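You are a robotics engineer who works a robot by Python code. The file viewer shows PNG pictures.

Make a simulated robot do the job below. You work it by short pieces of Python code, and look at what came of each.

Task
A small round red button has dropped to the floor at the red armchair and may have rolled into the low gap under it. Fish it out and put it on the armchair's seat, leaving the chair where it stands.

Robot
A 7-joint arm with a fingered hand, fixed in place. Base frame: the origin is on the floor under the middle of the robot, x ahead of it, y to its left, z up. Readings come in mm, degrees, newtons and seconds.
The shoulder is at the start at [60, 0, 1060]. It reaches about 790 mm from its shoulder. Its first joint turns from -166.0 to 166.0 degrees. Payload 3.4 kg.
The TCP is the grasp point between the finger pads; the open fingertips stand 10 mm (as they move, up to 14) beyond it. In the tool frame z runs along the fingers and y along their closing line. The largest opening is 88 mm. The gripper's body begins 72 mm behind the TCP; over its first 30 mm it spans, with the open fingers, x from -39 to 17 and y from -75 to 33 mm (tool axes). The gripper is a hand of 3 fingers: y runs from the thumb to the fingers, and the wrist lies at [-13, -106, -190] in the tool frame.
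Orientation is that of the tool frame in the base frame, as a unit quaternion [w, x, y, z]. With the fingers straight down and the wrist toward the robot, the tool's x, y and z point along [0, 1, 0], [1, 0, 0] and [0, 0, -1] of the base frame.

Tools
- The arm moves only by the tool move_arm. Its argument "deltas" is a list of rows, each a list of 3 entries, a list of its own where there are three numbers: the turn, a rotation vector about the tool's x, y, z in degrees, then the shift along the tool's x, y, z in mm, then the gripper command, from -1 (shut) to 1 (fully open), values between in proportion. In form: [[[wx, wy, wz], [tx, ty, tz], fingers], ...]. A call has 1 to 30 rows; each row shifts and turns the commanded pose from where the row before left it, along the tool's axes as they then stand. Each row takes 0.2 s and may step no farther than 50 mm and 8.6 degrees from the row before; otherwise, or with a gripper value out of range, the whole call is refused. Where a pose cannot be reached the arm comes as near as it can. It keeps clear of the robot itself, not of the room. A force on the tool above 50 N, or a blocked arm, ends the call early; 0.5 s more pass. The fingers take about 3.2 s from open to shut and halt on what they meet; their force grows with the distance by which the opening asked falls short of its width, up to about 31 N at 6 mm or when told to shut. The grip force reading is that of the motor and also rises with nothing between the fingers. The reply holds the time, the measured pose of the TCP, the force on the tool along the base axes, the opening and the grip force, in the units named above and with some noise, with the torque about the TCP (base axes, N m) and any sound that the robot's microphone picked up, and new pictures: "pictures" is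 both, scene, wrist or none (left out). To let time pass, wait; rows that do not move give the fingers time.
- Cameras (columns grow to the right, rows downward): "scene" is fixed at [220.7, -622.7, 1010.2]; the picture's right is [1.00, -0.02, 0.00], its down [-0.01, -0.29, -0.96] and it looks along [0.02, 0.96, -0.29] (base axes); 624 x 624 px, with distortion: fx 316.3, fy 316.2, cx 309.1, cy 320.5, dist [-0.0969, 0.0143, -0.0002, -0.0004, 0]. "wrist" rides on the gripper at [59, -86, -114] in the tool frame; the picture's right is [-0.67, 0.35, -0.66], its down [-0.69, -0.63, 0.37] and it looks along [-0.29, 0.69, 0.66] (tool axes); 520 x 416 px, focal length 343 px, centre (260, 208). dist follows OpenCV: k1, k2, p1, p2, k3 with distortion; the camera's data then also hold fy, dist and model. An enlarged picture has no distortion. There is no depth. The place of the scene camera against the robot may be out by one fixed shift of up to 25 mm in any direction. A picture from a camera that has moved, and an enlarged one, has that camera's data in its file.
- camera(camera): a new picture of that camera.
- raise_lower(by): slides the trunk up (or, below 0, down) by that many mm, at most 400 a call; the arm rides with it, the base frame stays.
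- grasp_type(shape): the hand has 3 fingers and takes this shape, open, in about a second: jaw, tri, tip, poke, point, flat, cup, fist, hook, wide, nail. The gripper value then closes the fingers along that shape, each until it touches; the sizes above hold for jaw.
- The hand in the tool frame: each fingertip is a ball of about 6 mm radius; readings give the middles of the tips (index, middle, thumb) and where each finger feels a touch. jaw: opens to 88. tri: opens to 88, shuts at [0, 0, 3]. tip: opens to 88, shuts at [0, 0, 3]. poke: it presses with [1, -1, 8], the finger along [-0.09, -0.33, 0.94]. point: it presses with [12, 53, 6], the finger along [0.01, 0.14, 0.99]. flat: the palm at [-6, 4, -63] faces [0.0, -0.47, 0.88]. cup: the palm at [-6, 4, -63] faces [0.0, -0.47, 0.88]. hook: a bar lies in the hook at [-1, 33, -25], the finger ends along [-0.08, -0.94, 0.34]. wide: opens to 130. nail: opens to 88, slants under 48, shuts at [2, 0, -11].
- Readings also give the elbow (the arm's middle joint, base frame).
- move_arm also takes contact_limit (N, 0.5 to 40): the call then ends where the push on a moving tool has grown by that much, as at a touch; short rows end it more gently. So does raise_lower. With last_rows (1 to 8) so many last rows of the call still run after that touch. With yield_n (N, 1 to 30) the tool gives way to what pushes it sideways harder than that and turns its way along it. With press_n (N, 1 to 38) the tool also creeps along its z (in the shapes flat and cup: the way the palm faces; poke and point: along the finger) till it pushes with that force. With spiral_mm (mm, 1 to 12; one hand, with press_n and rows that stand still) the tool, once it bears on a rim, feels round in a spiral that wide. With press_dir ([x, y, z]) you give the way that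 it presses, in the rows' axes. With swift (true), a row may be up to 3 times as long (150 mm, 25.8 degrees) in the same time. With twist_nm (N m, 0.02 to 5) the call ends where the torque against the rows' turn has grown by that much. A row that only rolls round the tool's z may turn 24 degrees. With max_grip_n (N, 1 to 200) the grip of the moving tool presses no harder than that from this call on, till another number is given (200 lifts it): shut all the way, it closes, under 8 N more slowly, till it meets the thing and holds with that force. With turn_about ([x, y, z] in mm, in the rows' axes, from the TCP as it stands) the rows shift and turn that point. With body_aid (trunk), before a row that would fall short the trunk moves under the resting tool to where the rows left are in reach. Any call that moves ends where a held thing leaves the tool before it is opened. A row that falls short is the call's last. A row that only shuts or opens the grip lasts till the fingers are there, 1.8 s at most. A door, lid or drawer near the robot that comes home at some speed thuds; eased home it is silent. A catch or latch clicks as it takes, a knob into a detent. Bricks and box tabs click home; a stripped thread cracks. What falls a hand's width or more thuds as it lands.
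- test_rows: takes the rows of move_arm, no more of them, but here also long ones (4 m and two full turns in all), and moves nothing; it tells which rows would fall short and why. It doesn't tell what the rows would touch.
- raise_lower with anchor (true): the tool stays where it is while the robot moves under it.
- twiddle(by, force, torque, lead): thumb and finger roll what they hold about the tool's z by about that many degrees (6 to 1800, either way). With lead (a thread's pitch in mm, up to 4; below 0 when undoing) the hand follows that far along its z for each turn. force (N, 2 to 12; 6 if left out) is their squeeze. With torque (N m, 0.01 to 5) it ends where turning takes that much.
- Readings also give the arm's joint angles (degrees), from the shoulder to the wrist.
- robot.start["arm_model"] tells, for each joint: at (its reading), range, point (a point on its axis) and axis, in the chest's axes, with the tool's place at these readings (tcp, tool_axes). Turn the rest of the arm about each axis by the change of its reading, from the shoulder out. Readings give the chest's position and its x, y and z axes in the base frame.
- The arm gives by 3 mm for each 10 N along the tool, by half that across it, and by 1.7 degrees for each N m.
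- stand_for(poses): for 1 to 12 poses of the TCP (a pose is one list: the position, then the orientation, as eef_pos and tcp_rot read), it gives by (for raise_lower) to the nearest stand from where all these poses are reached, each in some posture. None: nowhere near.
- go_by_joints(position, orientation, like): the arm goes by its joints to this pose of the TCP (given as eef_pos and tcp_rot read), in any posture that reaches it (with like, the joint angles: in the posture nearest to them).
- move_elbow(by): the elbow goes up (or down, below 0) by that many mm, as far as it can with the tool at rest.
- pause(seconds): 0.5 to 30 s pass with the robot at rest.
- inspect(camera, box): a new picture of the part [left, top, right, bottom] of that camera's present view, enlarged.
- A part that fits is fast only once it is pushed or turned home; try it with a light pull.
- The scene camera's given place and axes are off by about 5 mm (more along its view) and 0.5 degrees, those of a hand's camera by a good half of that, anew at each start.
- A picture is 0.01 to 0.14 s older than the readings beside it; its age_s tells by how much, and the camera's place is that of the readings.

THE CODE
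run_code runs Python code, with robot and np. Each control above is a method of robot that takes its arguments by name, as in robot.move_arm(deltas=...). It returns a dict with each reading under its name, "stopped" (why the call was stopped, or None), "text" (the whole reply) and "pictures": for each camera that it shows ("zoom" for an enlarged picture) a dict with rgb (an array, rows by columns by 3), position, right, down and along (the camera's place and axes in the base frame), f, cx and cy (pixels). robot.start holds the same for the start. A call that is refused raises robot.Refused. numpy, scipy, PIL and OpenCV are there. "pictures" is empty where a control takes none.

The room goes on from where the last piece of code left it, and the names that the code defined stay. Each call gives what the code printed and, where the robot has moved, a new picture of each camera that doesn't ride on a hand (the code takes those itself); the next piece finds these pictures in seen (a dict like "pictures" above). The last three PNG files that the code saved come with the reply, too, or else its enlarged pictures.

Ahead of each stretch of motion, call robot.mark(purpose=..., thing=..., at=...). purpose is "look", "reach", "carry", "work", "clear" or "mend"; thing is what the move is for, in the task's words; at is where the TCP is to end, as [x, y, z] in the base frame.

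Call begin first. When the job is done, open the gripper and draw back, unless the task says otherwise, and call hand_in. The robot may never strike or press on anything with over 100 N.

Request:
begin()

```text
The code runs in /workdir/runs/start0.
clock: 0.0
eef_pos: [388.8, 108.4, 1105.5]
tcp_rot: [0.001, 0.708, 0.706, -0.001]
ft_force: [-0.4, 0.5, 0.6]
torque: [0.01, 0.03, -0.02]
opening: 87.4
gripper_force: 0.0
shape: jaw
fingertips: [[5.2, 49.4, 2.2], [-8.9, 49.4, 2.5], [0.0, -49.9, 1.0]]
joint angles: [-6.1, -23.7, 13.0, 122.3, -9.0, 46.0, 23.9]
elbow: [-15.2, -0.2, 1311.1]
trunk travel left (down, up): [-533.0, 57.0]
chest position: [-1.2, 1.5, 1059.7]
chest axes: [[1.0, 0.0, 0.0007], [0.0, 1.0, -0.0007], [-0.0007, 0.0007, 1.0]]
at 0 s; pictures: scene
```

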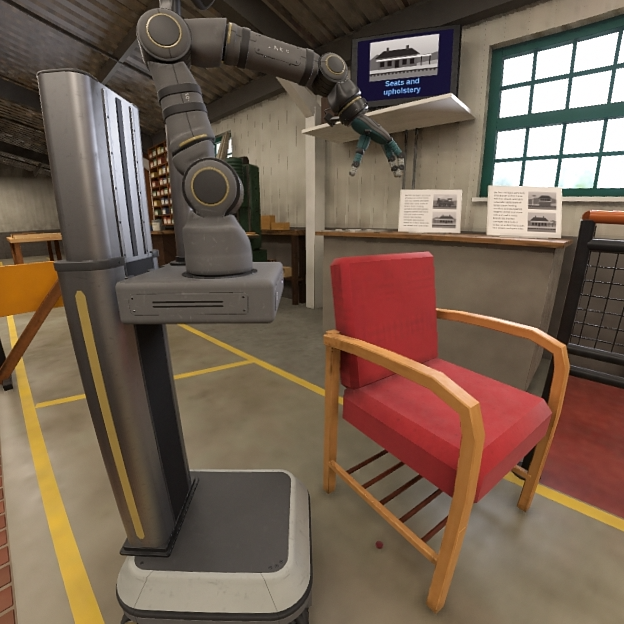

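```python
print(robot.start.keys())
for k,v in robot.start.items():
    if k not in('pictures',): print(k, v)
p=robot.start['pictures']['scene']
print({k:v for k,v in p.items() if k!='rgb'})
from PIL import Image
r=robot.inspect(camera='scene',box=[330,495,430,595]); z1=r['pictures']['zoom']; Image.fromarray(z1['rgb']).save('z1.png')
print({k:v for k,v in z1.items() if k!='rgb'}, z1['rgb'].shape)
r=robot.inspect(camera='scene',box=[290,300,614,624]); z2=r['pictures']['zoom']; Image.fromarray(z2['rgb']).save('z2.png')
r=robot.camera(camera='wrist'); w0=r['pictures']['wrist']; Image.fromarray(w0['rgb']).save('w0.png')
print({k:v for k,v in w0.items() if k!='rgb'})
```

```text
dict_keys(['stopped', 'text', 'clock', 'eef_pos', 'tcp_rot', 'ft_force', 'torque', 'opening', 'gripper_force', 'shape', 'fingertips', 'joint angles', 'elbow', 'trunk travel left (down, up)', 'chest position', 'chest axes', 'pictures', 'arm_model'])
stopped None
text clock: 0.0
eef_pos: [388.8, 108.4, 1105.5]
tcp_rot: [0.001, 0.708, 0.706, -0.001]
ft_force: [-0.4, 0.5, 0.6]
torque: [0.01, 0.03, -0.02]
opening: 87.4
gripper_force: 0.0
shape: jaw
fingertips: [[5.2, 49.4, 2.2], [-8.9, 49.4, 2.5], [0.0, -49.9, 1.0]]
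joint angles: [-6.1, -23.7, 13.0, 122.3, -9.0, 46.0, 23.9]
elbow: [-15.2, -0.2, 1311.1]
trunk travel left (down, up): [-533.0, 57.0]
chest position: [-1.2, 1.5, 1059.7]
chest axes: [[1.0, 0.0, 0.0007], [0.0, 1.0, -0.0007], [-0.0007, 0.0007, 1.0]]
clock 0.0
eef_pos [388.8, 108.4, 1105.5]
tcp_rot [0.001, 0.708, 0.706, -0.001]
ft_force [-0.4, 0.5, 0.6]
torque [0.01, 0.03, -0.02]
opening 87.4
gripper_force 0.0
shape jaw
fingertips [[5.2, 49.4, 2.2], [-8.9, 49.4, 2.5], [0.0, -49.9, 1.0]]
joint angles [-6.1, -23.7, 13.0, 122.3, -9.0, 46.0, 23.9]
elbow [-15.2, -0.2, 1311.1]
trunk travel left (down, up) [-533.0, 57.0]
chest position [-1.2, 1.5, 1059.7]
chest axes [[1.0, 0.0, 0.0007], [0.0, 1.0, -0.0007], [-0.0007, 0.0007, 1.0]]
arm_model {'at': [-6.07, -23.65, 12.96, 122.33, -9.02, 45.97, 23.85], 'range': [[-164.0, 164.0], [-84.0, 118.0], [-147.0, 147.0], [2.0, 147.0], [-164.0, 164.0], [-115.0, 115.0], [-172.0, 172.0]], 'point': [[60.7, -0.6, -153.2], [60.8, -0.7, 0.3], [29.7, -4.1, 71.9], [-13.3, -1.0, 252.3], [84.7, 32.4, 270.0], [284.0, 93.9, 236.3], [326.0, 94.0, 180.3]], 'axis': [[-0.0007, 0.0007, -1.0], [-0.1057, 0.9944, 0.0007], [-0.3983, -0.043, 0.9162], [-0.3073, 0.9474, -0.0891], [0.9433, 0.2909, -0.1599], [-0.3232, 0.9148, -0.2422], [0.6011, 0.0008, -0.7992]], 'slides': [False, False, False, False, False, False, False], 'tcp': [389.7, 106.8, 46.4], 'tool_axes': [[0.0, 1.0, 0.0009], [1.0, 0.0, -0.0009], [-0.0009, 0.0009, -1.0]]}
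{'position': array([ 220.7, -622.7, 1010.2]), 'right': array([ 0.9997, -0.0246,  0.    ]), 'down': array([-0.0072, -0.2938, -0.9558]), 'along': array([ 0.0236,  0.9555, -0.2939]), 'f': 316.3, 'cx': 309.1, 'cy': 320.5, 'fy': 316.2, 'dist': array([-0.0969,  0.0143, -0.0002, -0.0004,  0.    ]), 'model': 'radial', 'age_s': 0.068}
{'position': array([ 220.7, -622.7, 1010.2]), 'right': array([ 0.9997, -0.0246,  0.    ]), 'down': array([-0.0072, -0.2938, -0.9558]), 'along': array([ 0.0236,  0.9555, -0.2939]), 'f': 1625.8, 'cx': -85.2, 'cy': -925.5, 'age_s': 0.068} (624, 624, 3)
{'position': array([ 300.6,  166.7, 1220.7]), 'right': array([ 0.3472, -0.6691,  0.657 ]), 'down': array([-0.6283, -0.6861, -0.3667]), 'along': array([ 0.6961, -0.2855, -0.6586]), 'f': 342.6, 'cx': 260.0, 'cy': 208.0, 'age_s': 0.029}
at 0 s; pictures: z1.png, z2.png, w0.png
```

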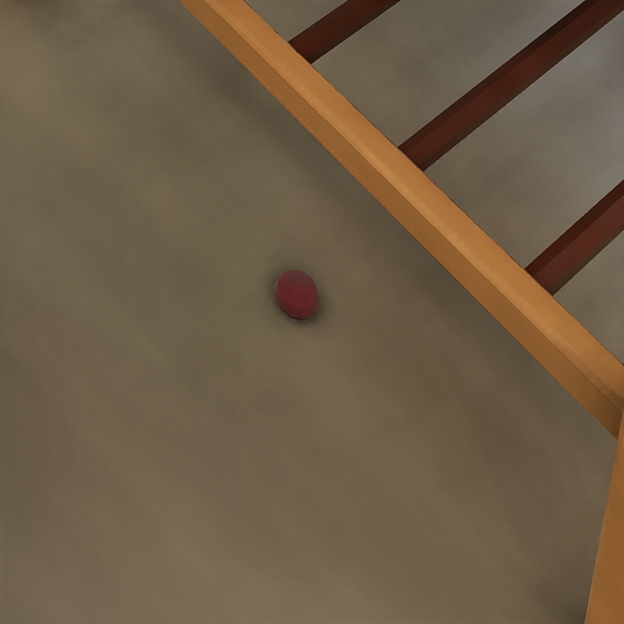

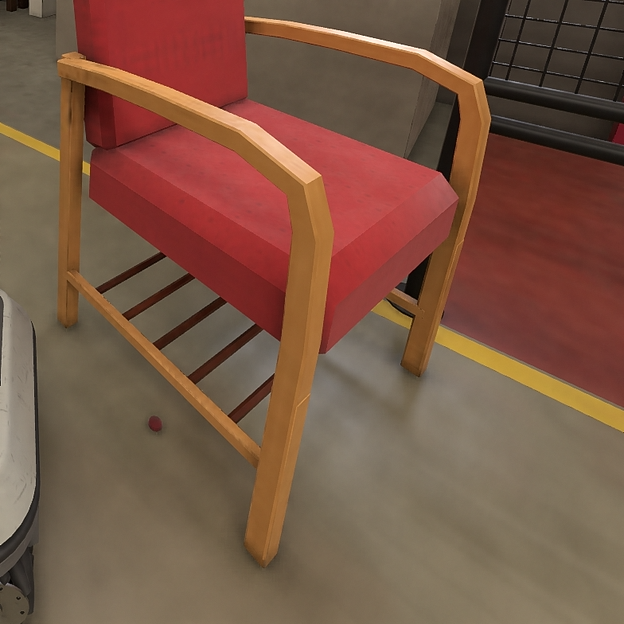

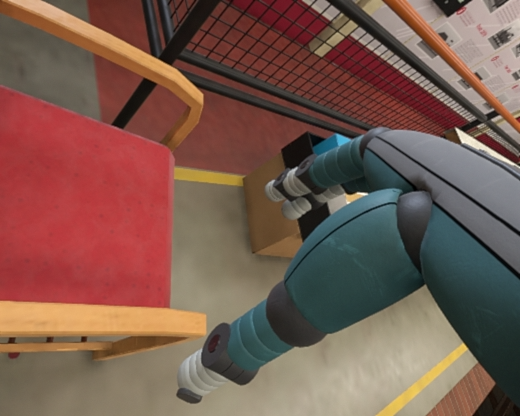

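```python
import cv2
def ray(p,u,v):
    if 'dist' in p and p.get('dist') is not None:
        K=np.array([[p['f'],0,p['cx']],[0,p['fy'],p['cy']],[0,0,1]])
        x,y=cv2.undistortPoints(np.array([[[u,v]]],float),K,np.array(p['dist']))[0,0]
    else:
        x=(u-p['cx'])/p['f'];y=(v-p['cy'])/p['f']
    d=np.array(p['right'])*x+np.array(p['down'])*y+np.array(p['along'])
    return np.array(p['position'],float),d/np.linalg.norm(d)
def onz(p,u,v,z=0):
    o,d=ray(p,u,v); return o+d*(z-o[2])/d[2]
def tri(*obs):
    A=np.zeros((3,3));b=np.zeros(3);rs=[]
    for p,u,v in obs:
        o,d=ray(p,u,v);M=np.eye(3)-np.outer(d,d);A+=M;b+=M@o;rs.append((o,M))
    X=np.linalg.solve(A,b)
    return X,[round(np.linalg.norm(M@(X-o)),1) for o,M in rs]
def proj(p,X):
    X=np.atleast_2d(np.array(X,float))-p['position']
    x=X@p['right']/(X@p['along']);y=X@p['down']/(X@p['along'])
    if p.get('dist') is not None:
        k=p['dist'];r2=x*x+y*y;s=1+k[0]*r2+k[1]*r2*r2
        x,y=x*s,y*s
    return np.c_[x*p['f']+p['cx'],y*p.get('fy',p['f'])+p['cy']]
np.set_printoptions(precision=1,suppress=True)
print('button',onz(z1,297,294,4), onz(z1,276,290,4),onz(z1,320,298,4),onz(z1,294,268,4),onz(z1,301,320,4))
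print(tri((z1,297,294),(w0,13,355)))
for n,(u,v) in dict(frontnear=(264,566),frontnear_l=(246,549),frontnear_r=(278,551),backnear=(68,327),frontfar=(418,376)).items(): print(n,onz(z2,u,v))
r=robot.inspect(camera='scene',box=[362,528,398,564]); z3=r['pictures']['zoom']; Image.fromarray(z3['rgb']).save('z3.png')
r=robot.inspect(camera='wrist',box=[0,290,130,394]); w1=r['pictures']['zoom']; Image.fromarray(w1['rgb']).save('w1.png')
r=robot.inspect(camera='wrist',box=[0,0,520,416]); w2=r['pictures']['zoom']; Image.fromarray(w2['rgb']).save('w2.png')
print(w1['rgb'].shape,w2['rgb'].shape)
```

```text
button [472.8 103.3   4. ] [460.5 106.    4. ] [486.2 100.5   4. ] [474.9 119.2   4. ] [471.3  87.8   4. ]
(array([462.8,  77.3,  40.1]), [np.float64(0.9), np.float64(0.9)])
frontnear [ 587.  -113.2    0. ]
frontnear_l [568.1 -91.7   0. ]
frontnear_r [617.3 -95.5   0. ]
backnear [324.7 334.7   0. ]
frontfar [1056.5  191.7    0. ]
(416, 520, 3) (416, 520, 3)
at 0 s; pictures: z3.png, w1.png, w2.png
```

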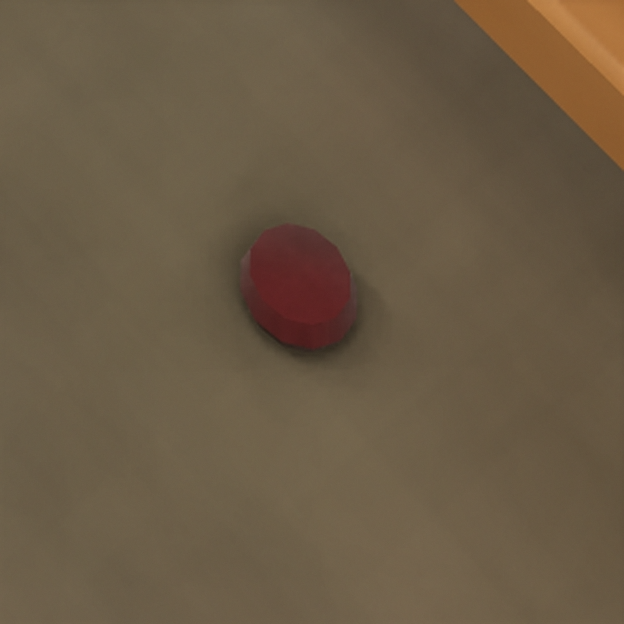

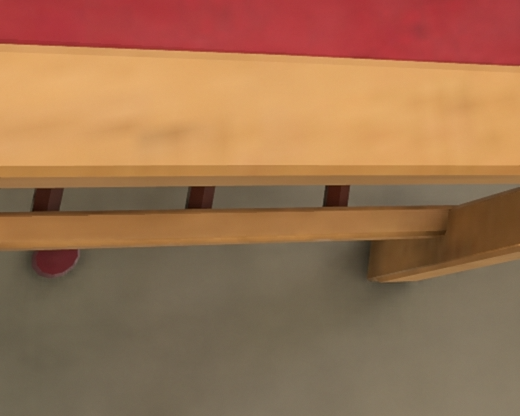

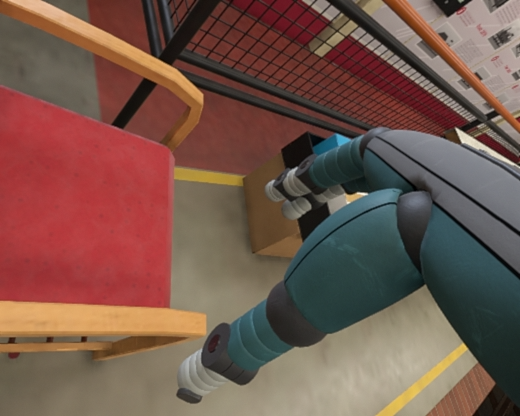

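```python
print('button wrist',onz(w1,55.5,257,6), onz(w1,32,258,3),onz(w1,79,256,3))
print('foot wrist',onz(w1,370,278,0),onz(w1,381,283,0),onz(w1,371,243,0))
print('button scene',onz(z3,300,273,8),onz(z3,298,289,0))
for box,n in (([305,430,405,530],'a'),([400,520,500,620],'b'),([310,320,500,510],'c')):
    r=robot.inspect(camera='scene',box=box); globals()['s'+n]=r['pictures']['zoom']; Image.fromarray(r['pictures']['zoom']['rgb']).save(f's{n}.png')
```

```text
button wrist [469.1  74.5   6. ] [462.   85.4   3. ] [477.1  62.9   3. ]
foot wrist [ 566.3 -113.1    0. ] [ 567.7 -122.5    0. ] [586.2 -97.2   0. ]
button scene [473.  103.5   8. ] [473.6 105.4   0. ]
at 0 s; pictures: sa.png, sb.png, sc.png
```

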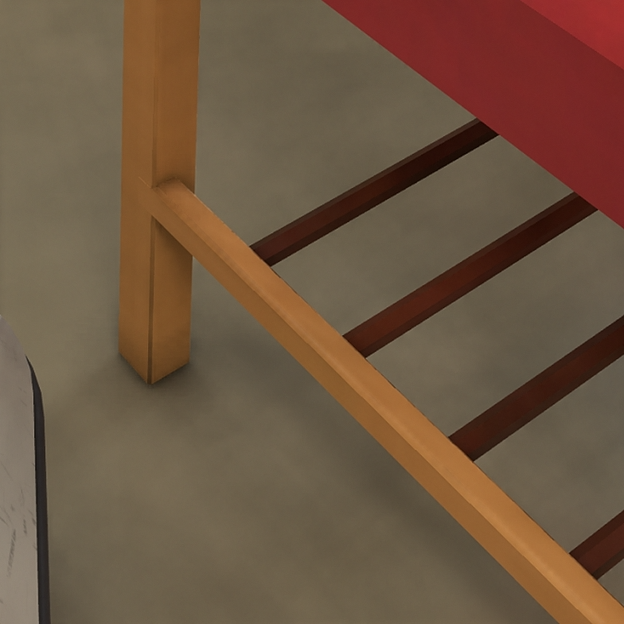

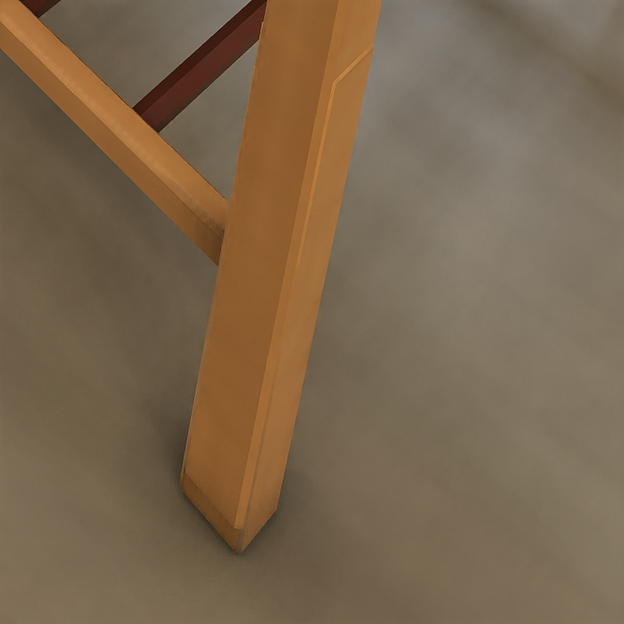

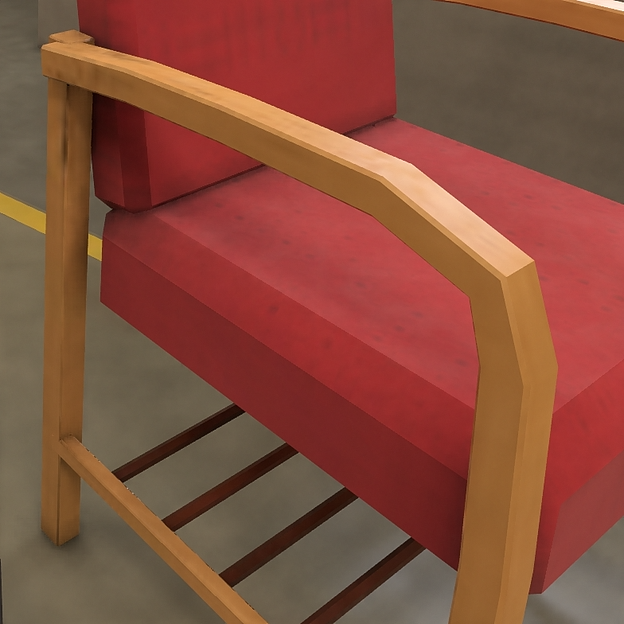

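```python
F=[onz(sb,*q) for q in [(240,553),(181,487),(278,510)]]
B=[onz(sa,*q) for q in [(150,384),(120,353),(190,361)]]
print(F,B)
a=(B[0]-F[0]);a/=np.linalg.norm(a) # toward back
n=np.array([a[1],-a[0],0]) # into the chair
print(a*1000,n*1000,np.degrees(np.arctan2(n[1],n[0])))
def onplane(p,u,v,P0,nn):
    o,d=ray(p,u,v); return o+d*((P0-o)@nn)/(d@nn)
def cf(X): return np.array([(X-F[0])@a,(X-F[0])@n,X[2]])
print('button',cf(onz(z3,298,289,0)))
for q in F+B: print(cf(q))
print('far front',cf(onz(z2,418,376)),cf(onz(z2,401,364)))
for nm,p,u,v,off in [('rail back bottom outer',sa,150,212,4),('rail back top outer',sa,155,188,4),('rail back top inner',sa,180,180,26),('rail front bottom',sb,218,266,6),('rail front top outer',sb,222,235,6),('rail front top inner',sb,229,205,28),
   ('arm back top',sc,42,44,0),('arm back bottom',sc,42,73,0),('arm bend',sc,381,177,0),('arm bend b',sc,371,214,0),('arm front',sc,503,279,0),('arm front2',sc,523,385,0),('seat bottom back',sc,101,302,35),('seat top back',sc,104,240,35),('seat bottom front',sc,541,594,35)]:
    X=onplane(p,u,v,F[0]+n*off,n);print(nm,X,cf(X))
# corresponding features
print(tri((sc,503,279),(w0,206,336)),tri((sc,535,261),(w0,206,314)))
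for box,n_ in (([130,280,260,384],'d'),([110,60,240,164],'e')):
    r=robot.inspect(camera='wrist',box=box); globals()['w'+n_]=r['pictures']['zoom']; Image.fromarray(r['pictures']['zoom']['rgb']).save(f'w{n_}.png')
r=robot.inspect(camera='scene',box=[450,310,590,450]); sd=r['pictures']['zoom']; Image.fromarray(sd['rgb']).save('sd.png')
```

```text
[array([ 586.3, -116.1,    0. ]), array([566.9, -87.5,   0. ]), array([614.9, -98.7,   0. ])] [array([320.6, 331.2,   0. ]), array([302. , 357.3,   0. ]), array([349.7, 349.4,   0. ])]
[-510.9  859.7    0. ] [859.7 510.9   0. ] 30.721202117602274
button [248.   16.2   0. ]
[0. 0. 0.]
[34.4 -2.1  0. ]
[ 0.3 33.4  0. ]
[520.2   0.    0. ]
[552.2  -2.6   0. ]
[521.   34.3   0. ]
far front [ 24.3 561.4   0. ] [ 57.3 562.2   0. ]
rail back bottom outer [319.  341.7 132.9] [530.1   4.  132.9]
rail back top outer [321.5 337.5 155.9] [525.2   4.  155.9]
rail back top inner [339.4 350.5 150.4] [527.2  26.  150.4]
rail front bottom [571.2 -78.7 155.7] [ 39.8   6.  155.7]
rail front top outer [570.8 -78.1 177.2] [ 40.6   6.  177.2]
rail front top inner [584.5 -58.1 168.9] [ 50.8  28.  168.9]
arm back top [294.7 374.8 654.3] [571.   -0.  654.3]
arm back bottom [295.1 374.1 620.4] [570.2  -0.  620.4]
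arm bend [515.7   2.8 682.1] [138.3  -0.  682.1]
arm bend b [513.5   6.5 649.9] [142.5  -0.  649.9]
arm front [565.7 -81.3 651. ] [ 40.4  -0.  651. ]
arm front2 [ 578.1 -102.3  584.8] [ 16.   -0.  584.8]
seat bottom back [363.2 327.9 356.7] [495.6  35.  356.7]
seat top back [363.9 326.8 437.9] [494.4  35.  437.9]
seat bottom front [ 619.4 -103.1  408. ] [ -5.8  35.  408. ]
(array([ 551.9, -102.9,  665.3]), [np.float64(0.1), np.float64(0.1)]) (array([584.2, -82.3, 664.9]), [np.float64(0.1), np.float64(0.1)])
at 0 s; pictures: wd.png, we.png, sd.png
```

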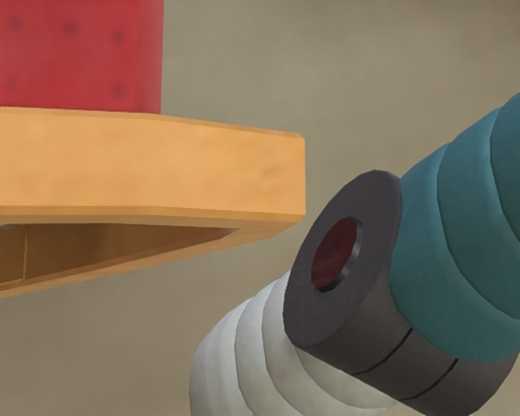

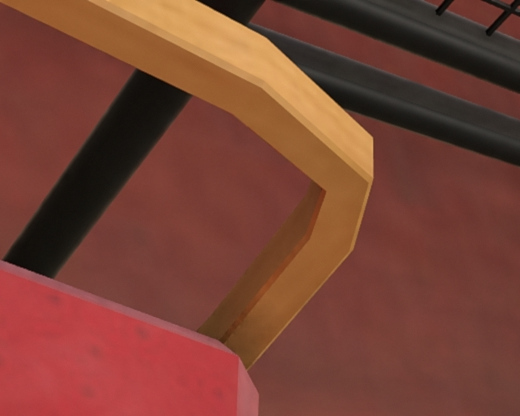

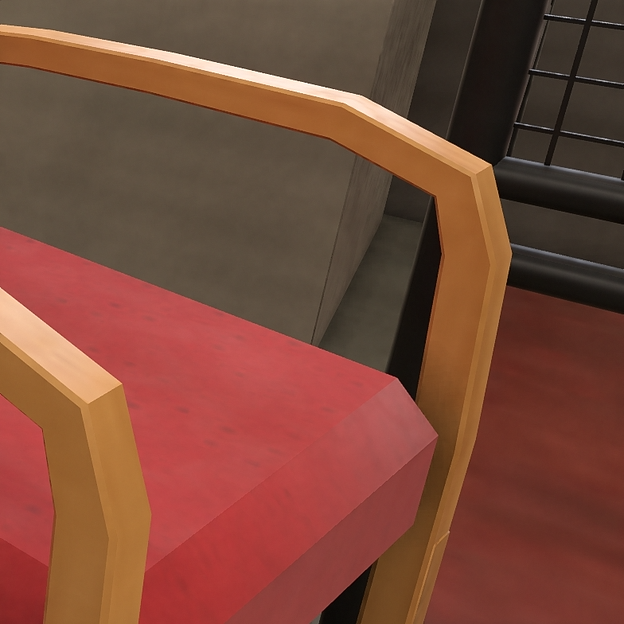

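```python
from scipy.optimize import least_squares
from scipy.spatial.transform import Rotation as Rot
cor=[((z3,300,273),(w1,55.5,255),8),((sb,181,487),(w1,370,278),0),((sd,84,406),(wd,305,214),None),((sd,122,384),(wd,305,137),None),((sd,474,177),(we,372,180),None),((sd,491,165),(we,373,137),None),((sd,343,105),(we,266,78),None),((sd,436,196),(we,324,191),None),((sd,397,378),(we,238,357),None)]
def adj(p,t,w):
    R=Rot.from_rotvec(np.radians(w)).as_matrix();q=dict(p);q['position']=p['position']+t
    for k in('right','down','along'):q[k]=R@p[k]
    return q
def res(x,ret=False):
    out=[];Xs=[]
    for i,(s,w,z) in enumerate(cor):
        X=x[12+3*i:15+3*i]
        for (p,u,v),t,ww in((s,x[0:3],x[3:6]),(w,x[6:9],x[9:12])):
            o,d=ray(adj(p,t,ww),u,v);e=X-o;out+=list((e-d*(e@d))/1.0)
        if z is not None: out.append((X[2]-z)/1)
        Xs.append(X)
    out+=list(x[0:3]/14)+list(x[3:6]/.4)+list(x[6:9]/2.5)+list(x[9:12]/.3)
    out.append((Xs[2][2]-Xs[4][2])/2);out.append((Xs[3][2]-Xs[5][2])/2)
    return Xs if ret else np.array(out)
x0=np.r_[np.zeros(12),np.concatenate([tri(s,w)[0] for s,w,z in cor])]
sol=least_squares(res,x0);print(np.round(sol.x[:12],2).tolist(),sol.cost);print(np.array(res(sol.x,True)))
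S=lambda p:adj(p,sol.x[:3],sol.x[3:6])
F=[onz(S(sb),*q) for q in [(240,553),(181,487),(278,510)]]
B=[onz(S(sa),*q) for q in [(150,384),(120,353),(190,361)]]
a=(B[0]-F[0]);a/=np.linalg.norm(a);n=np.array([a[1],-a[0],0])
print(F,B,a*1000,n*1000)
bt=onz(S(z3),298,289,0);print(bt,cf(bt))
for nm,p,u,v,off in [('rail back bottom outer',sa,150,212,4),('rail back top outer',sa,155,188,4),('rail front bottom',sb,218,266,6),('rail front top outer',sb,222,235,6),
   ('arm back top',sc,42,44,0),('arm back bottom',sc,42,73,0),('arm bend',sc,381,177,0),('arm bend b',sc,371,214,0),('arm front',sc,503,279,0),('arm front2',sc,523,385,0),('seat bottom back',sc,101,302,35),('seat top back',sc,104,240,35),('seat bottom front',sc,541,594,35)]:
    X=onplane(S(p),u,v,F[0]+n*off,n);print(nm,X,cf(X))
# button size
for z in (0,): print('bottom',onz(S(z3),239,275,0),onz(S(z3),358,300,0),onz(S(z3),310,350,0))
for z in (4,6,8,10): print(z,'top',onz(S(z3),250,262,z),onz(S(z3),351,286,z),onz(S(z3),312,323,z),onz(S(z3),290,224,z))
P=robot.start['pictures']['scene']
for q in [(290,471),(309,492),(311,590),(296,611),(135,611),(117,585)]:
    print(q,[onz(S(P),*q,z) for z in (150,200,250)])
```

```text
[7.7, -16.41, -9.7, -0.1, 0.08, 0.33, -0.25, 0.52, -0.11, 0.16, -0.13, -0.25] 5.876259140132932
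[[ 472.1   78.6    7.9]
 [ 566.9 -110.     0.1]
 [ 563.  -108.   647.7]
 [ 592.6  -89.4  648.6]
 [1025.2  193.7  646.9]
 [1054.5  212.8  648.6]
 [ 975.9  273.6  678.9]
 [1013.   209.4  623.4]
 [ 988.2  174.7  481.9]]
[array([ 585.8, -137.8,    0. ]), array([ 566.4, -109.7,   -0. ]), array([ 613.9, -120.5,    0. ])] [array([320.3, 302.6,  -0. ]), array([301.8, 328.3,   0. ]), array([349. , 320.7,   0. ])] [-516.2  856.4   -0. ] [856.4 516.2   0. ]
[472.9  80.5   0. ] [245.2  16.    0. ]
rail back bottom outer [318.8 312.8 131.7] [523.7   4.  131.7]
rail back top outer [321.4 308.6 154.5] [518.8   4.  154.5]
rail front bottom [ 570.6 -100.9  154.4] [ 39.4   6.  154.4]
rail front top outer [ 570.2 -100.3  175.7] [ 40.1   6.  175.7]
arm back top [295.2 344.3 647.7] [562.9  -0.  647.7]
arm back bottom [295.5 343.7 614.2] [562.2  -0.  614.2]
arm bend [515.4 -21.  675.4] [136.3  -0.  675.4]
arm bend b [513.2 -17.4 643.5] [140.5  -0.  643.5]
arm front [ 565.2 -103.6  644.7] [ 39.8  -0.  644.7]
arm front2 [ 577.6 -124.2  579.3] [ 15.8   0.  579.3]
seat bottom back [362.9 299.7 353. ] [489.7  35.  353. ]
seat top back [363.6 298.5 433.3] [488.3  35.  433.3]
seat bottom front [ 618.6 -124.4  403.9] [ -5.5  35.  403.9]
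bottom [459.5  84.1   0. ] [486.7  77.6  -0. ] [472.3  66.2   0. ]
4 top [461.9  84.2   4. ] [484.8  78.    4. ] [473.3  69.6   4. ] [473.8  93.2   4. ]
6 top [461.4  82.8   6. ] [484.3  76.6   6. ] [472.8  68.1   6. ] [473.3  91.7   6. ]
8 top [461.   81.3   8. ] [483.8  75.2   8. ] [472.3  66.7   8. ] [472.8  90.2   8. ]
10 top [460.5  79.9  10. ] [483.3  73.7  10. ] [471.8  65.3  10. ] [472.3  88.8  10. ]
(290, 471) [array([175.5, 268.9, 150. ]), array([178.6, 215.5, 200. ]), array([181.7, 162.1, 250. ])]
(309, 492) [array([242.4, 171. , 150. ]), array([241.6, 123.4, 200. ]), array([240.8,  75.7, 250. ])]
(311, 590) [array([ 241.6, -143.6,  150. ]), array([ 240.9, -172.8,  200. ]), array([ 240.1, -201.9,  250. ])]
(296, 611) [array([ 205.4, -191.5,  150. ]), array([ 206.8, -217.8,  200. ]), array([ 208.1, -244.1,  250. ])]
(135, 611) [array([-174.6, -200.2,  150. ]), array([-150.9, -226. ,  200. ]), array([-127.2, -251.8,  250. ])]
(117, 585) [array([-248.6, -143. ,  150. ]), array([-220.6, -172.1,  200. ]), array([-192.5, -201.3,  250. ])]
at 0 s; pictures: none, as the robot has not moved
```

```python
for box,n_ in (([100,400,324,624],'f'),([300,40,450,190],'g'),([20,0,360,340],'h')):
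    r=robot.inspect(camera='scene',box=box); globals()['s'+n_]=r['pictures']['zoom']; Image.fromarray(r['pictures']['zoom']['rgb']).save(f's{n_}.png')
```

```text
at 0 s; pictures: sf.png, sg.png, sh.png
```

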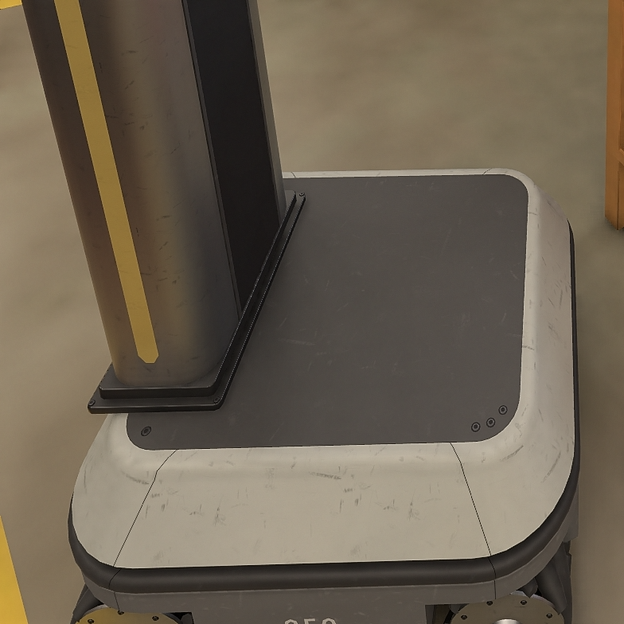

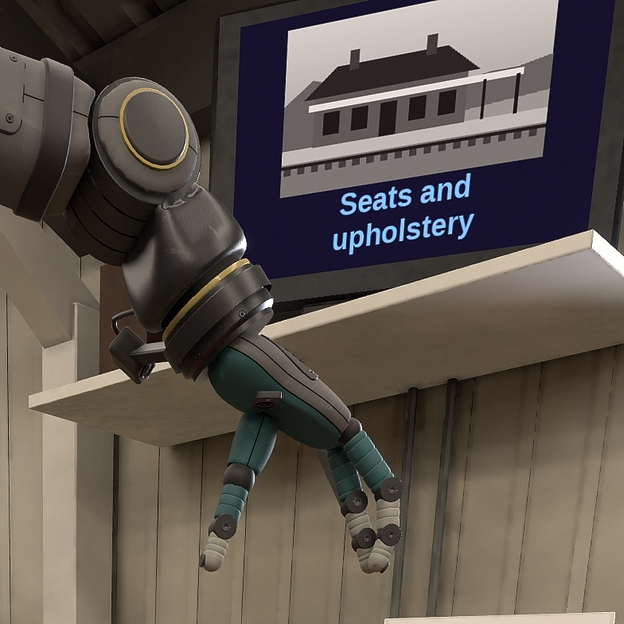

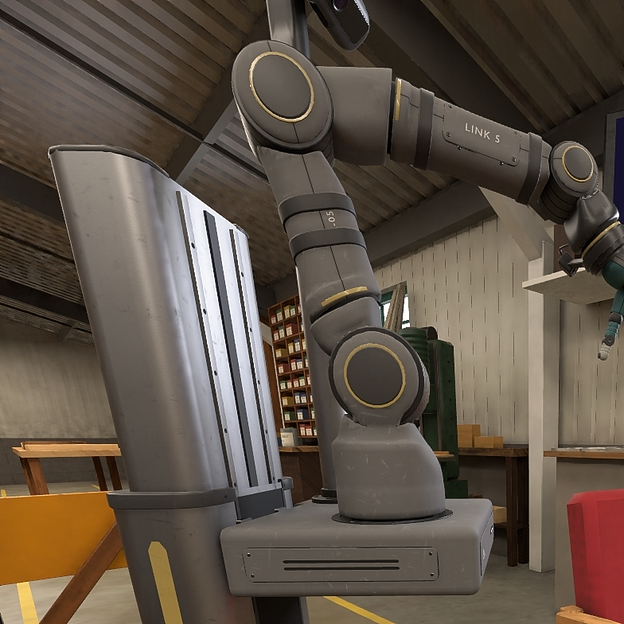

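```python
def Rq(q): return Rot.from_quat([q[1],q[2],q[3],q[0]]).as_matrix()
def qR(R): x,y,z,w=Rot.from_matrix(R).as_quat(); return [w,x,y,z]
p0=np.array(robot.start['eef_pos']);R0=Rq(robot.start['tcp_rot'])
G=S(sg)
pts={'thumb':[0,-50,1],'index':[5,49,2],'mid':[-9,49,2.5],'wrist':[-13,-106,-190],'cam':[59,-86,-114]}
for k,v in pts.items(): print(k,proj(G,p0+R0@v))
im=sg['rgb'].copy()
ax=np.array([0,.6011,.7992]);W=np.array([-13,-106,-190.])
for s,r_ in ((70,38),(90,42),(110,42)):
    th=np.linspace(0,2*np.pi,60);C=W+ax*s+r_*(np.outer(np.cos(th),[1,0,0])+np.outer(np.sin(th),[0,.7992,-.6011]))
    for u,v in proj(G,p0+C@R0.T): cv2.circle(im,(int(u),int(v)),1,(255,0,0),-1)
for k,v in pts.items():
    u,v=proj(G,p0+R0@v)[0];cv2.circle(im,(int(u),int(v)),3,(0,255,0),-1)
Image.fromarray(im).resize((1248,1248)).save('o.png')
for q in [(272,290),(262,266),(246,245),(228,205),(200,182),(200,150),(270,325),(320,375),(358,420),(402,487),(400,535)]:
    X=onplane(G,*q,p0+R0@[-13,0,0],np.array([0,1,0]));print(q,R0.T@(X-p0))
```

```text
thumb [[210.7 569.4]]
index [[368.1 572.5]]
mid [[374.6 569.9]]
wrist [[127.1 188.9]]
cam [[147.5 386.1]]
(272, 290) [ -13.5  -22.8 -142.1]
(262, 266) [ -13.5  -29.1 -153.7]
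(246, 245) [ -13.6  -38.7 -163.7]
(228, 205) [ -13.7  -49.7 -182.5]
(200, 182) [ -13.7  -65.7 -193.1]
(200, 150) [ -13.8  -66.2 -207.8]
(270, 325) [ -13.4  -23.  -125. ]
(320, 375) [ -13.3    7.5 -100.1]
(358, 420) [-13.1  31.4 -77.2]
(402, 487) [-12.9  60.6 -42.1]
(400, 535) [-12.9  61.8 -16.2]
at 0 s; pictures: o.png
```

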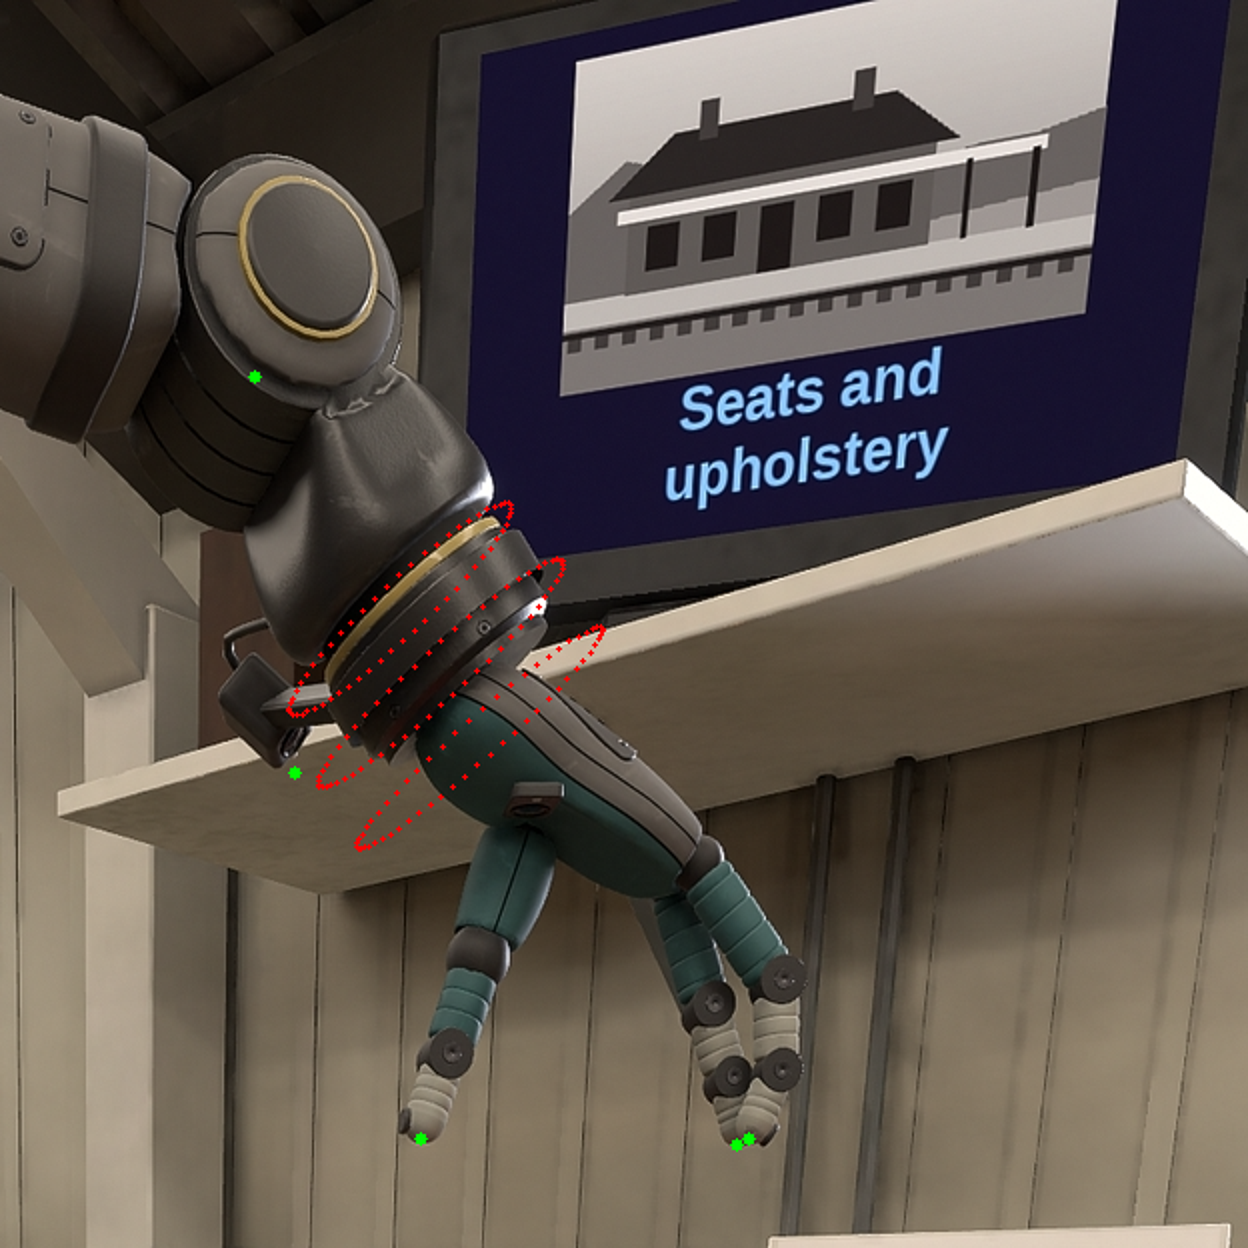

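```python
am=robot.start['arm_model'];AP=np.array(am['point']);AX=np.array(am['axis']);AX/=np.linalg.norm(AX,axis=1)[:,None];Q0=np.array(am['at']);RG=np.array(am['range'])
CH0=np.array(robot.start['chest position']);CR=np.array(robot.start['chest axes']).T
def fk(q,cz):
    R=np.eye(3);t=np.zeros(3);Ps=[];As=[]
    for i in range(7):
        Ps.append(R@AP[i]+t);As.append(R@AX[i])
        Ri=Rot.from_rotvec(AX[i]*np.radians(q[i]-Q0[i])).as_matrix()
        t=R@(AP[i]-Ri@AP[i])+t;R=R@Ri
    c=np.array([CH0[0],CH0[1],cz])
    return np.array(Ps)@CR.T+c,np.array(As)@CR.T,CR@(R@am['tcp']+t)+c,CR@R@np.array(am['tool_axes']).T
print(fk(Q0,CH0[2]))
def ik(p,R,cz,qs,w=0.02):
    def f(q):
        _,_,pp,RR=fk(q,cz);return np.r_[pp-p,200*Rot.from_matrix(RR@R.T).as_rotvec(),w*(q-qs)]
    s=least_squares(f,np.clip(qs,RG[:,0]+.1,RG[:,1]-.1),bounds=(RG[:,0],RG[:,1]));return s.x,np.linalg.norm(s.fun[:6])
def Rtool(yaw,tilt=0,roll=0):
    # yaw: heading of tool y; tilt>0 : fingers point forward (wrist lower/back)
    Rb=np.array([[0,1,0],[1,0,0],[0,0,-1.]]).T
    return Rot.from_euler('z',yaw,degrees=True).as_matrix()@Rb@Rot.from_euler('x',-tilt,degrees=True).as_matrix()@Rot.from_euler('y',roll,degrees=True).as_matrix()
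def fc(A,N,z): return F[0]+a*A+n*N+[0,0,z]
yaw=np.degrees(np.arctan2(n[1],n[0]));print(yaw,Rtool(yaw,10)*100)
g=np.array([472,79,4.])
print(robot.stand_for(poses=[list(g)+qR(Rtool(yaw))])['text'])
for cz in (527,560,600,630):
    q,e=ik(g,Rtool(yaw),cz,np.array([0,90,0,70,0,-20,0.]));Ps=fk(q,cz)[0];print(cz,q,round(e,1),cf(Ps[3]),cf(Ps[5]))
# seat
for nm,p,u,v,off in [('seat top far back',sc,399,119,536),('seat top far front',sd,397,378,536),('seat far front corner',sd,438,435,561),('back bottom near',sc,152,207,60),('back bottom far',sc,396,115,536)]:
    for o in (off-25,off):
        X=onplane(S(p),u,v,F[0]+n*o,n);print(nm,X,cf(X))
print([cf(x) for x in res(sol.x,True)])
for u,v in [(125,70),(200,100),(300,140)]: print(cf(onplane(S(sc),u,v,F[0],n)))
for u,v,o in [(333,260,35),(343,259,60),(430,252,536)]: print(cf(onplane(S(P),u,v,F[0]+n*o,n)))
r=robot.inspect(camera='scene',box=[320,240,580,500]); si=r['pictures']['zoom']; Image.fromarray(si['rgb']).resize((1248,1248),Image.LANCZOS).save('si.png')
```

```text
(array([[  59.6,    0.8,  906.5],
       [  59.6,    0.8, 1060. ],
       [  28.4,   -2.5, 1131.6],
       [ -14.7,    0.7, 1312. ],
       [  83.3,   34.1, 1329.7],
       [ 282.6,   95.6, 1296.1],
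       [ 324.7,   95.6, 1240.2]]), array([[ 0. , -0. , -1. ],
       [-0.1,  1. , -0. ],
       [-0.4, -0. ,  0.9],
       [-0.3,  0.9, -0.1],
       [ 0.9,  0.3, -0.2],
       [-0.3,  0.9, -0.2],
       [ 0.6,  0. , -0.8]]), array([ 388.5,  108.3, 1106.3]), array([[-0.,  1., -0.],
       [ 1., -0.,  0.],
       [ 0., -0., -1.]]))
31.0810423076498 [[-51.6  84.3  14.9]
 [ 85.6  50.8   9. ]
 [  0.   17.4 -98.5]]
by: -500.0
527 [  3.2  89.    5.2  85.1 -32.8 -29.2  -2. ] 0.0 [ 245.8 -161.7  497.9] [231.6 -91.4 193.8]
560 [  2.1  96.5   4.3  76.4 -34.7 -28.7   0.9] 0.0 [ 253.  -164.4  496.9] [231.6 -91.4 193.8]
600 [  0.3 106.6   2.8  63.3 -38.3 -27.2   6.9] 0.0 [ 266.9 -173.4  493.3] [231.6 -91.4 193.8]
630 [ -2.4 115.6  -0.2  50.4 -42.3 -25.6  16. ] 0.0 [ 284.6 -186.1  486.9] [231.7 -91.4 193.8]
seat top far back [782.9 525.  473.4] [465.8 511.  473.4]
seat top far back [795.8 552.  461.2] [482.3 536.  461.2]
seat top far front [992.  178.1 480. ] [ 60.8 511.  480. ]
seat top far front [1009.8  197.1  467.9] [ 67.9 536.  467.9]
seat far front corner [1027.7  167.3  434.1] [ 33.1 536.  434.1]
seat far front corner [1045.9  185.6  421.3] [ 39.4 561.  421.3]
back bottom near [402.3 234.4 509.6] [413.5  35.  509.6]
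back bottom near [409.5 270.8 489.2] [440.9  60.  489.2]
back bottom far [780.3 529.4 477.3] [470.9 511.  477.3]
back bottom far [793.1 556.5 465.1] [487.5 536.  465.1]
[array([244. ,  14.3,   7.9]), array([33.6, -1.8,  0.1]), array([ 37.2,  -4.1, 647.7]), array([ 37.8,  30.8, 648.6]), array([ 57. , 547.5, 646.9]), array([ 58.2, 582.4, 648.6]), array([150.9, 546.5, 678.9]), array([ 76.8, 545.1, 623.4]), array([ 59.9, 506. , 481.9])]
[423.1  -0.  663.4]
[320.8  -0.  668.9]
[210.2  -0.  674.9]
[567.5  35.  888.8]
[548.5  60.  892.3]
[582.9 536.  893. ]
at 0 s; pictures: scene, si.png
```

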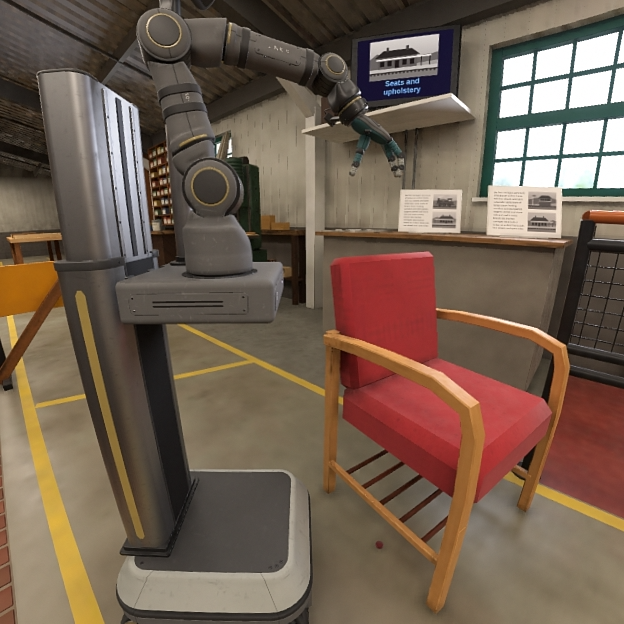

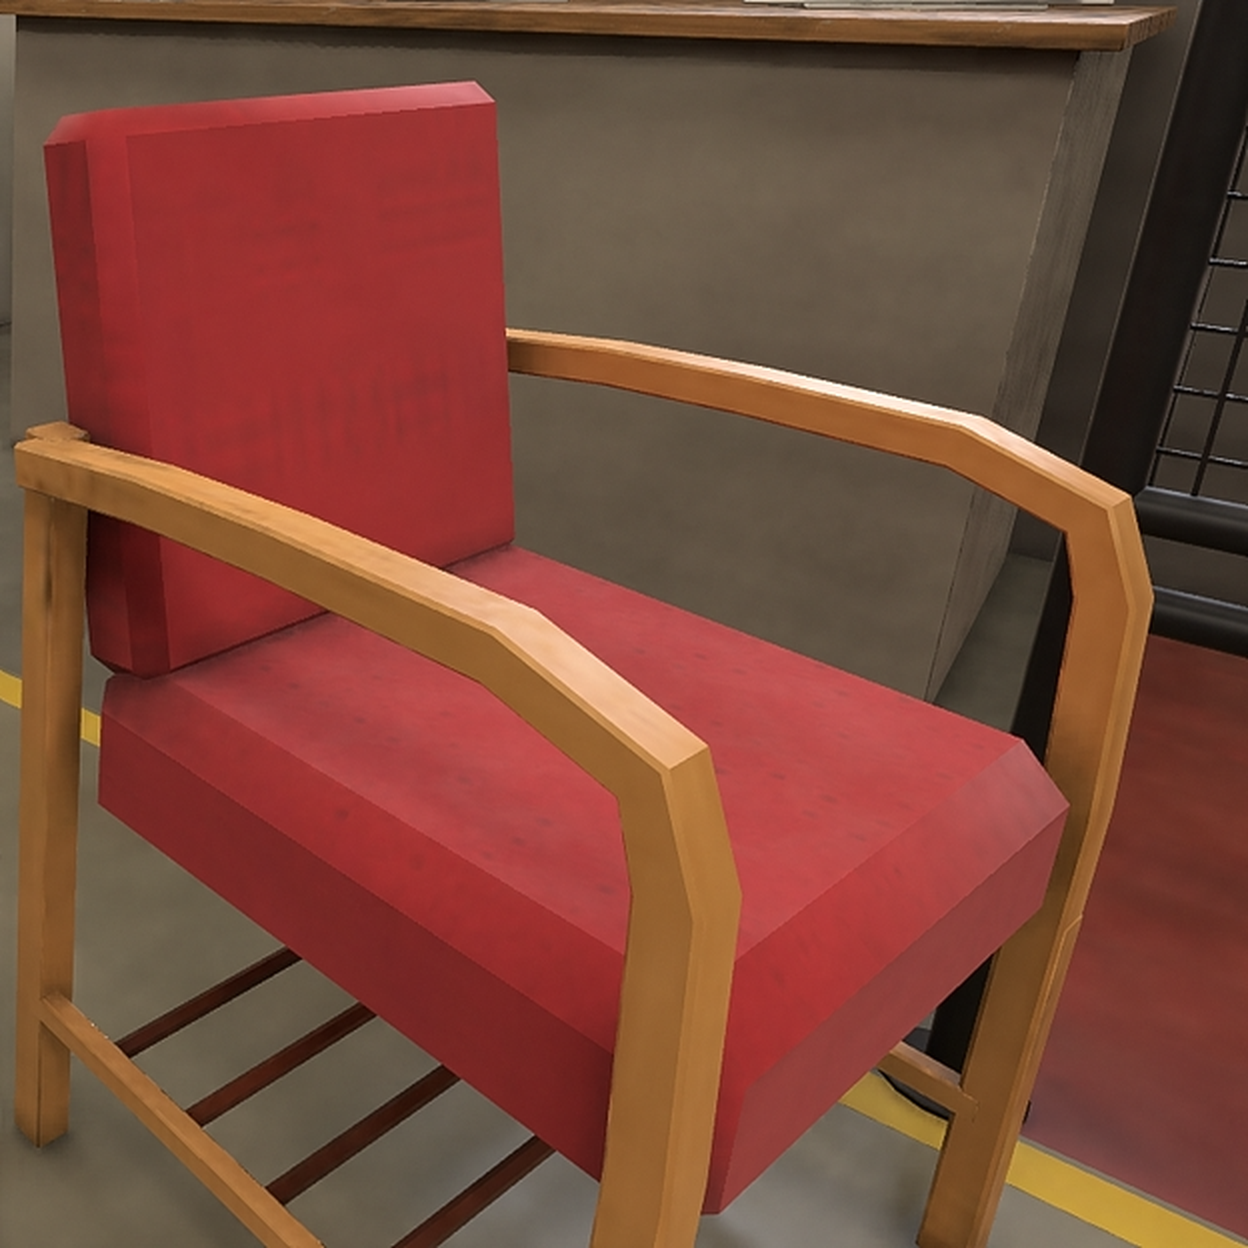

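```python
YAW=20;Rg=Rtool(YAW)
qg,e=ik(g,Rg,560,np.array([0,90,0,70,0,-20,0.]));print(qg,e)
pre=fc(244,-85,190)
qp,e=ik(pre,Rg,560,qg);print(pre,qp,e,[cf(x) for x in fk(qp,560)[0][[3,5]]])
for s in np.linspace(0,1,11):
    q=Q0+(qp-Q0)*s;Ps,As,pp,RR=fk(q,1060);print(round(s,1),pp,cf(pp),cf(pp+RR@[0,60,5]),cf(Ps[3]))
```

```text
[ -2.1  95.9   3.2  78.8 -16.2 -31.   -2.6] 0.004912763926041233
[387.   27.3 190. ] [  4.9  52.4  -0.3 132.8 -22.9 -41.8  -2.9] 0.008845844913991496 [array([ 256.6, -195.5,  692.2]), array([ 251.8, -191.4,  379.8])]
0.0 [ 388.5  108.3 1106.6] [ 312.6  -41.9 1106.6] [ 281.6    9.5 1101.6] [ 428.5 -442.8 1312.3]
0.1 [ 419.4  100.7 1068.2] [ 290.1  -19.4 1068.2] [ 261.    33.1 1063. ] [ 414.  -411.7 1319.9]
0.2 [ 443.8   91.7 1026.3] [ 269.8   -3.1 1026.3] [ 242.6   50.4 1020.9] [ 398.  -380.6 1322.9]
0.3 [461.2  81.9 981.7] [252.5   6.7 981.7] [227.3  61.1 976.1] [ 380.8 -350.1 1321.2]
0.4 [471.2  71.8 935.8] [238.6  10.1 935.8] [215.5  65.4 930. ] [ 362.7 -320.8 1315. ]
0.5 [473.9  61.8 889.5] [228.7   7.2 889.5] [207.7  63.3 883.5] [ 344.  -293.1 1304.2]
0.6 [469.3  52.4 843.9] [223.   -1.6 843.9] [204.1  55.2 837.9] [ 325.2 -267.6 1289.1]
0.7 [457.7  44.  800.2] [221.8 -15.9 800.2] [204.9  41.6 794.3] [ 306.6 -244.8 1270. ]
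0.8 [439.6  36.8 759.4] [225.  -35.  759.4] [210.1  23.  753.6] [ 288.7 -224.9 1247.2]
0.9 [415.8  31.2 722.4] [232.5 -58.3 722.4] [219.4   0.2 716.9] [ 271.9 -208.4 1221.1]
1.0 [387.   27.3 690. ] [244. -85. 690.] [232.5 -26.1 685. ] [ 256.6 -195.5 1192.2]
at 0 s; pictures: none, as the robot has not moved
```

```python
def show(r):
    global last
    last=r
    print({k:r.get(k) for k in('stopped','clock','eef_pos','tcp_rot','ft_force','opening','gripper_force','fingertips','joint angles','chest position')}, 'cf',cf(np.array(r['eef_pos'])),'elbow cf',cf(np.array(r['elbow'])))
    ex=[l for l in r['text'].split('\n') if l.split(':')[0] not in robot.start]
    if ex: print(ex)
pre=fc(244,-85,745)
qp,e=ik(pre,Rg,1060,qp);print(qp,e)
robot.mark(purpose='reach',thing='red button',at=[472,79,4])
show(robot.grasp_type(shape='nail'))
show(robot.go_by_joints(position=pre.tolist(),orientation=qR(Rg),like=qp.tolist()))
```

```text
[  6.5  38.2   1.  139.8 -26.2 -34.9   0.6] 0.0035626942726839405
{'stopped': None, 'clock': 0.9, 'eef_pos': [389.0, 108.1, 1105.4], 'tcp_rot': [0.002, 0.708, 0.706, -0.001], 'ft_force': [-0.1, -0.6, -0.5], 'opening': 88.0, 'gripper_force': 0.0, 'fingertips': [[-0.2, 49.1, 2.3], [-7.7, -3.7, -35.7], [0.0, -49.9, 1.0]], 'joint angles': [-6.0, -23.7, 13.0, 122.4, -9.1, 45.9, 23.8], 'chest position': [-1.2, 1.5, 1059.7]} cf [ 312.1  -41.6 1105.4] elbow cf [ 428.1 -443.7 1311.1]
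{'stopped': None, 'clock': 3.4, 'eef_pos': [386.7, 26.9, 744.5], 'tcp_rot': [0.0, 0.573, 0.82, 0.0], 'ft_force': [0.5, -0.1, 0.4], 'opening': 88.0, 'gripper_force': 0.1, 'fingertips': [[-0.2, 49.1, 2.3], [-8.2, -2.6, -38.4], [0.0, -49.9, 1.0]], 'joint angles': [5.3, 38.1, -0.1, 139.9, -26.9, -35.2, 1.7], 'chest position': [-0.7, 1.3, 1059.7]} cf [243.8 -85.5 744.5] elbow cf [ 279.2 -231.  1242.8]
at 3 s; pictures: scene
```

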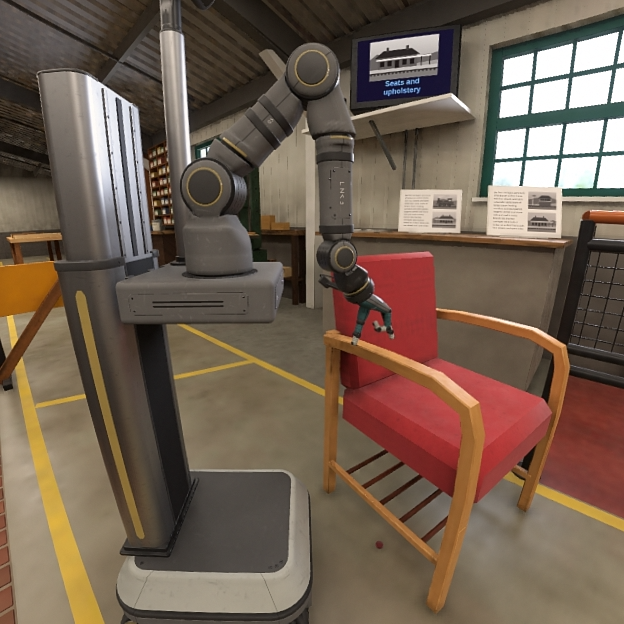

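```python
def wpic(name,lines=(),pts=(),s=2):
    p=robot.camera(camera='wrist')['pictures']['wrist']
    im=cv2.resize(p['rgb'],None,fx=s,fy=s,interpolation=cv2.INTER_CUBIC)
    for A,B_ in lines:
        X=np.linspace(A,B_,40);X=X[(X-p['position'])@p['along']>20]
        for u,v in proj(p,X): cv2.circle(im,(int(u*s),int(v*s)),1,(0,255,255),-1)
    for X in pts:
        u,v=proj(p,X)[0];cv2.circle(im,(int(u*s),int(v*s)),2,(0,255,0),-1)
    Image.fromarray(im).save(name+'.png');return p
L=[(fc(136,0,675),fc(423,0,663)),(fc(39,6,154),fc(524,4,132)),(fc(40,6,176),fc(519,4,154))]
w3=wpic('w3',L,[[472,79,8]])
```

```text
at 3 s; pictures: w3.png
```

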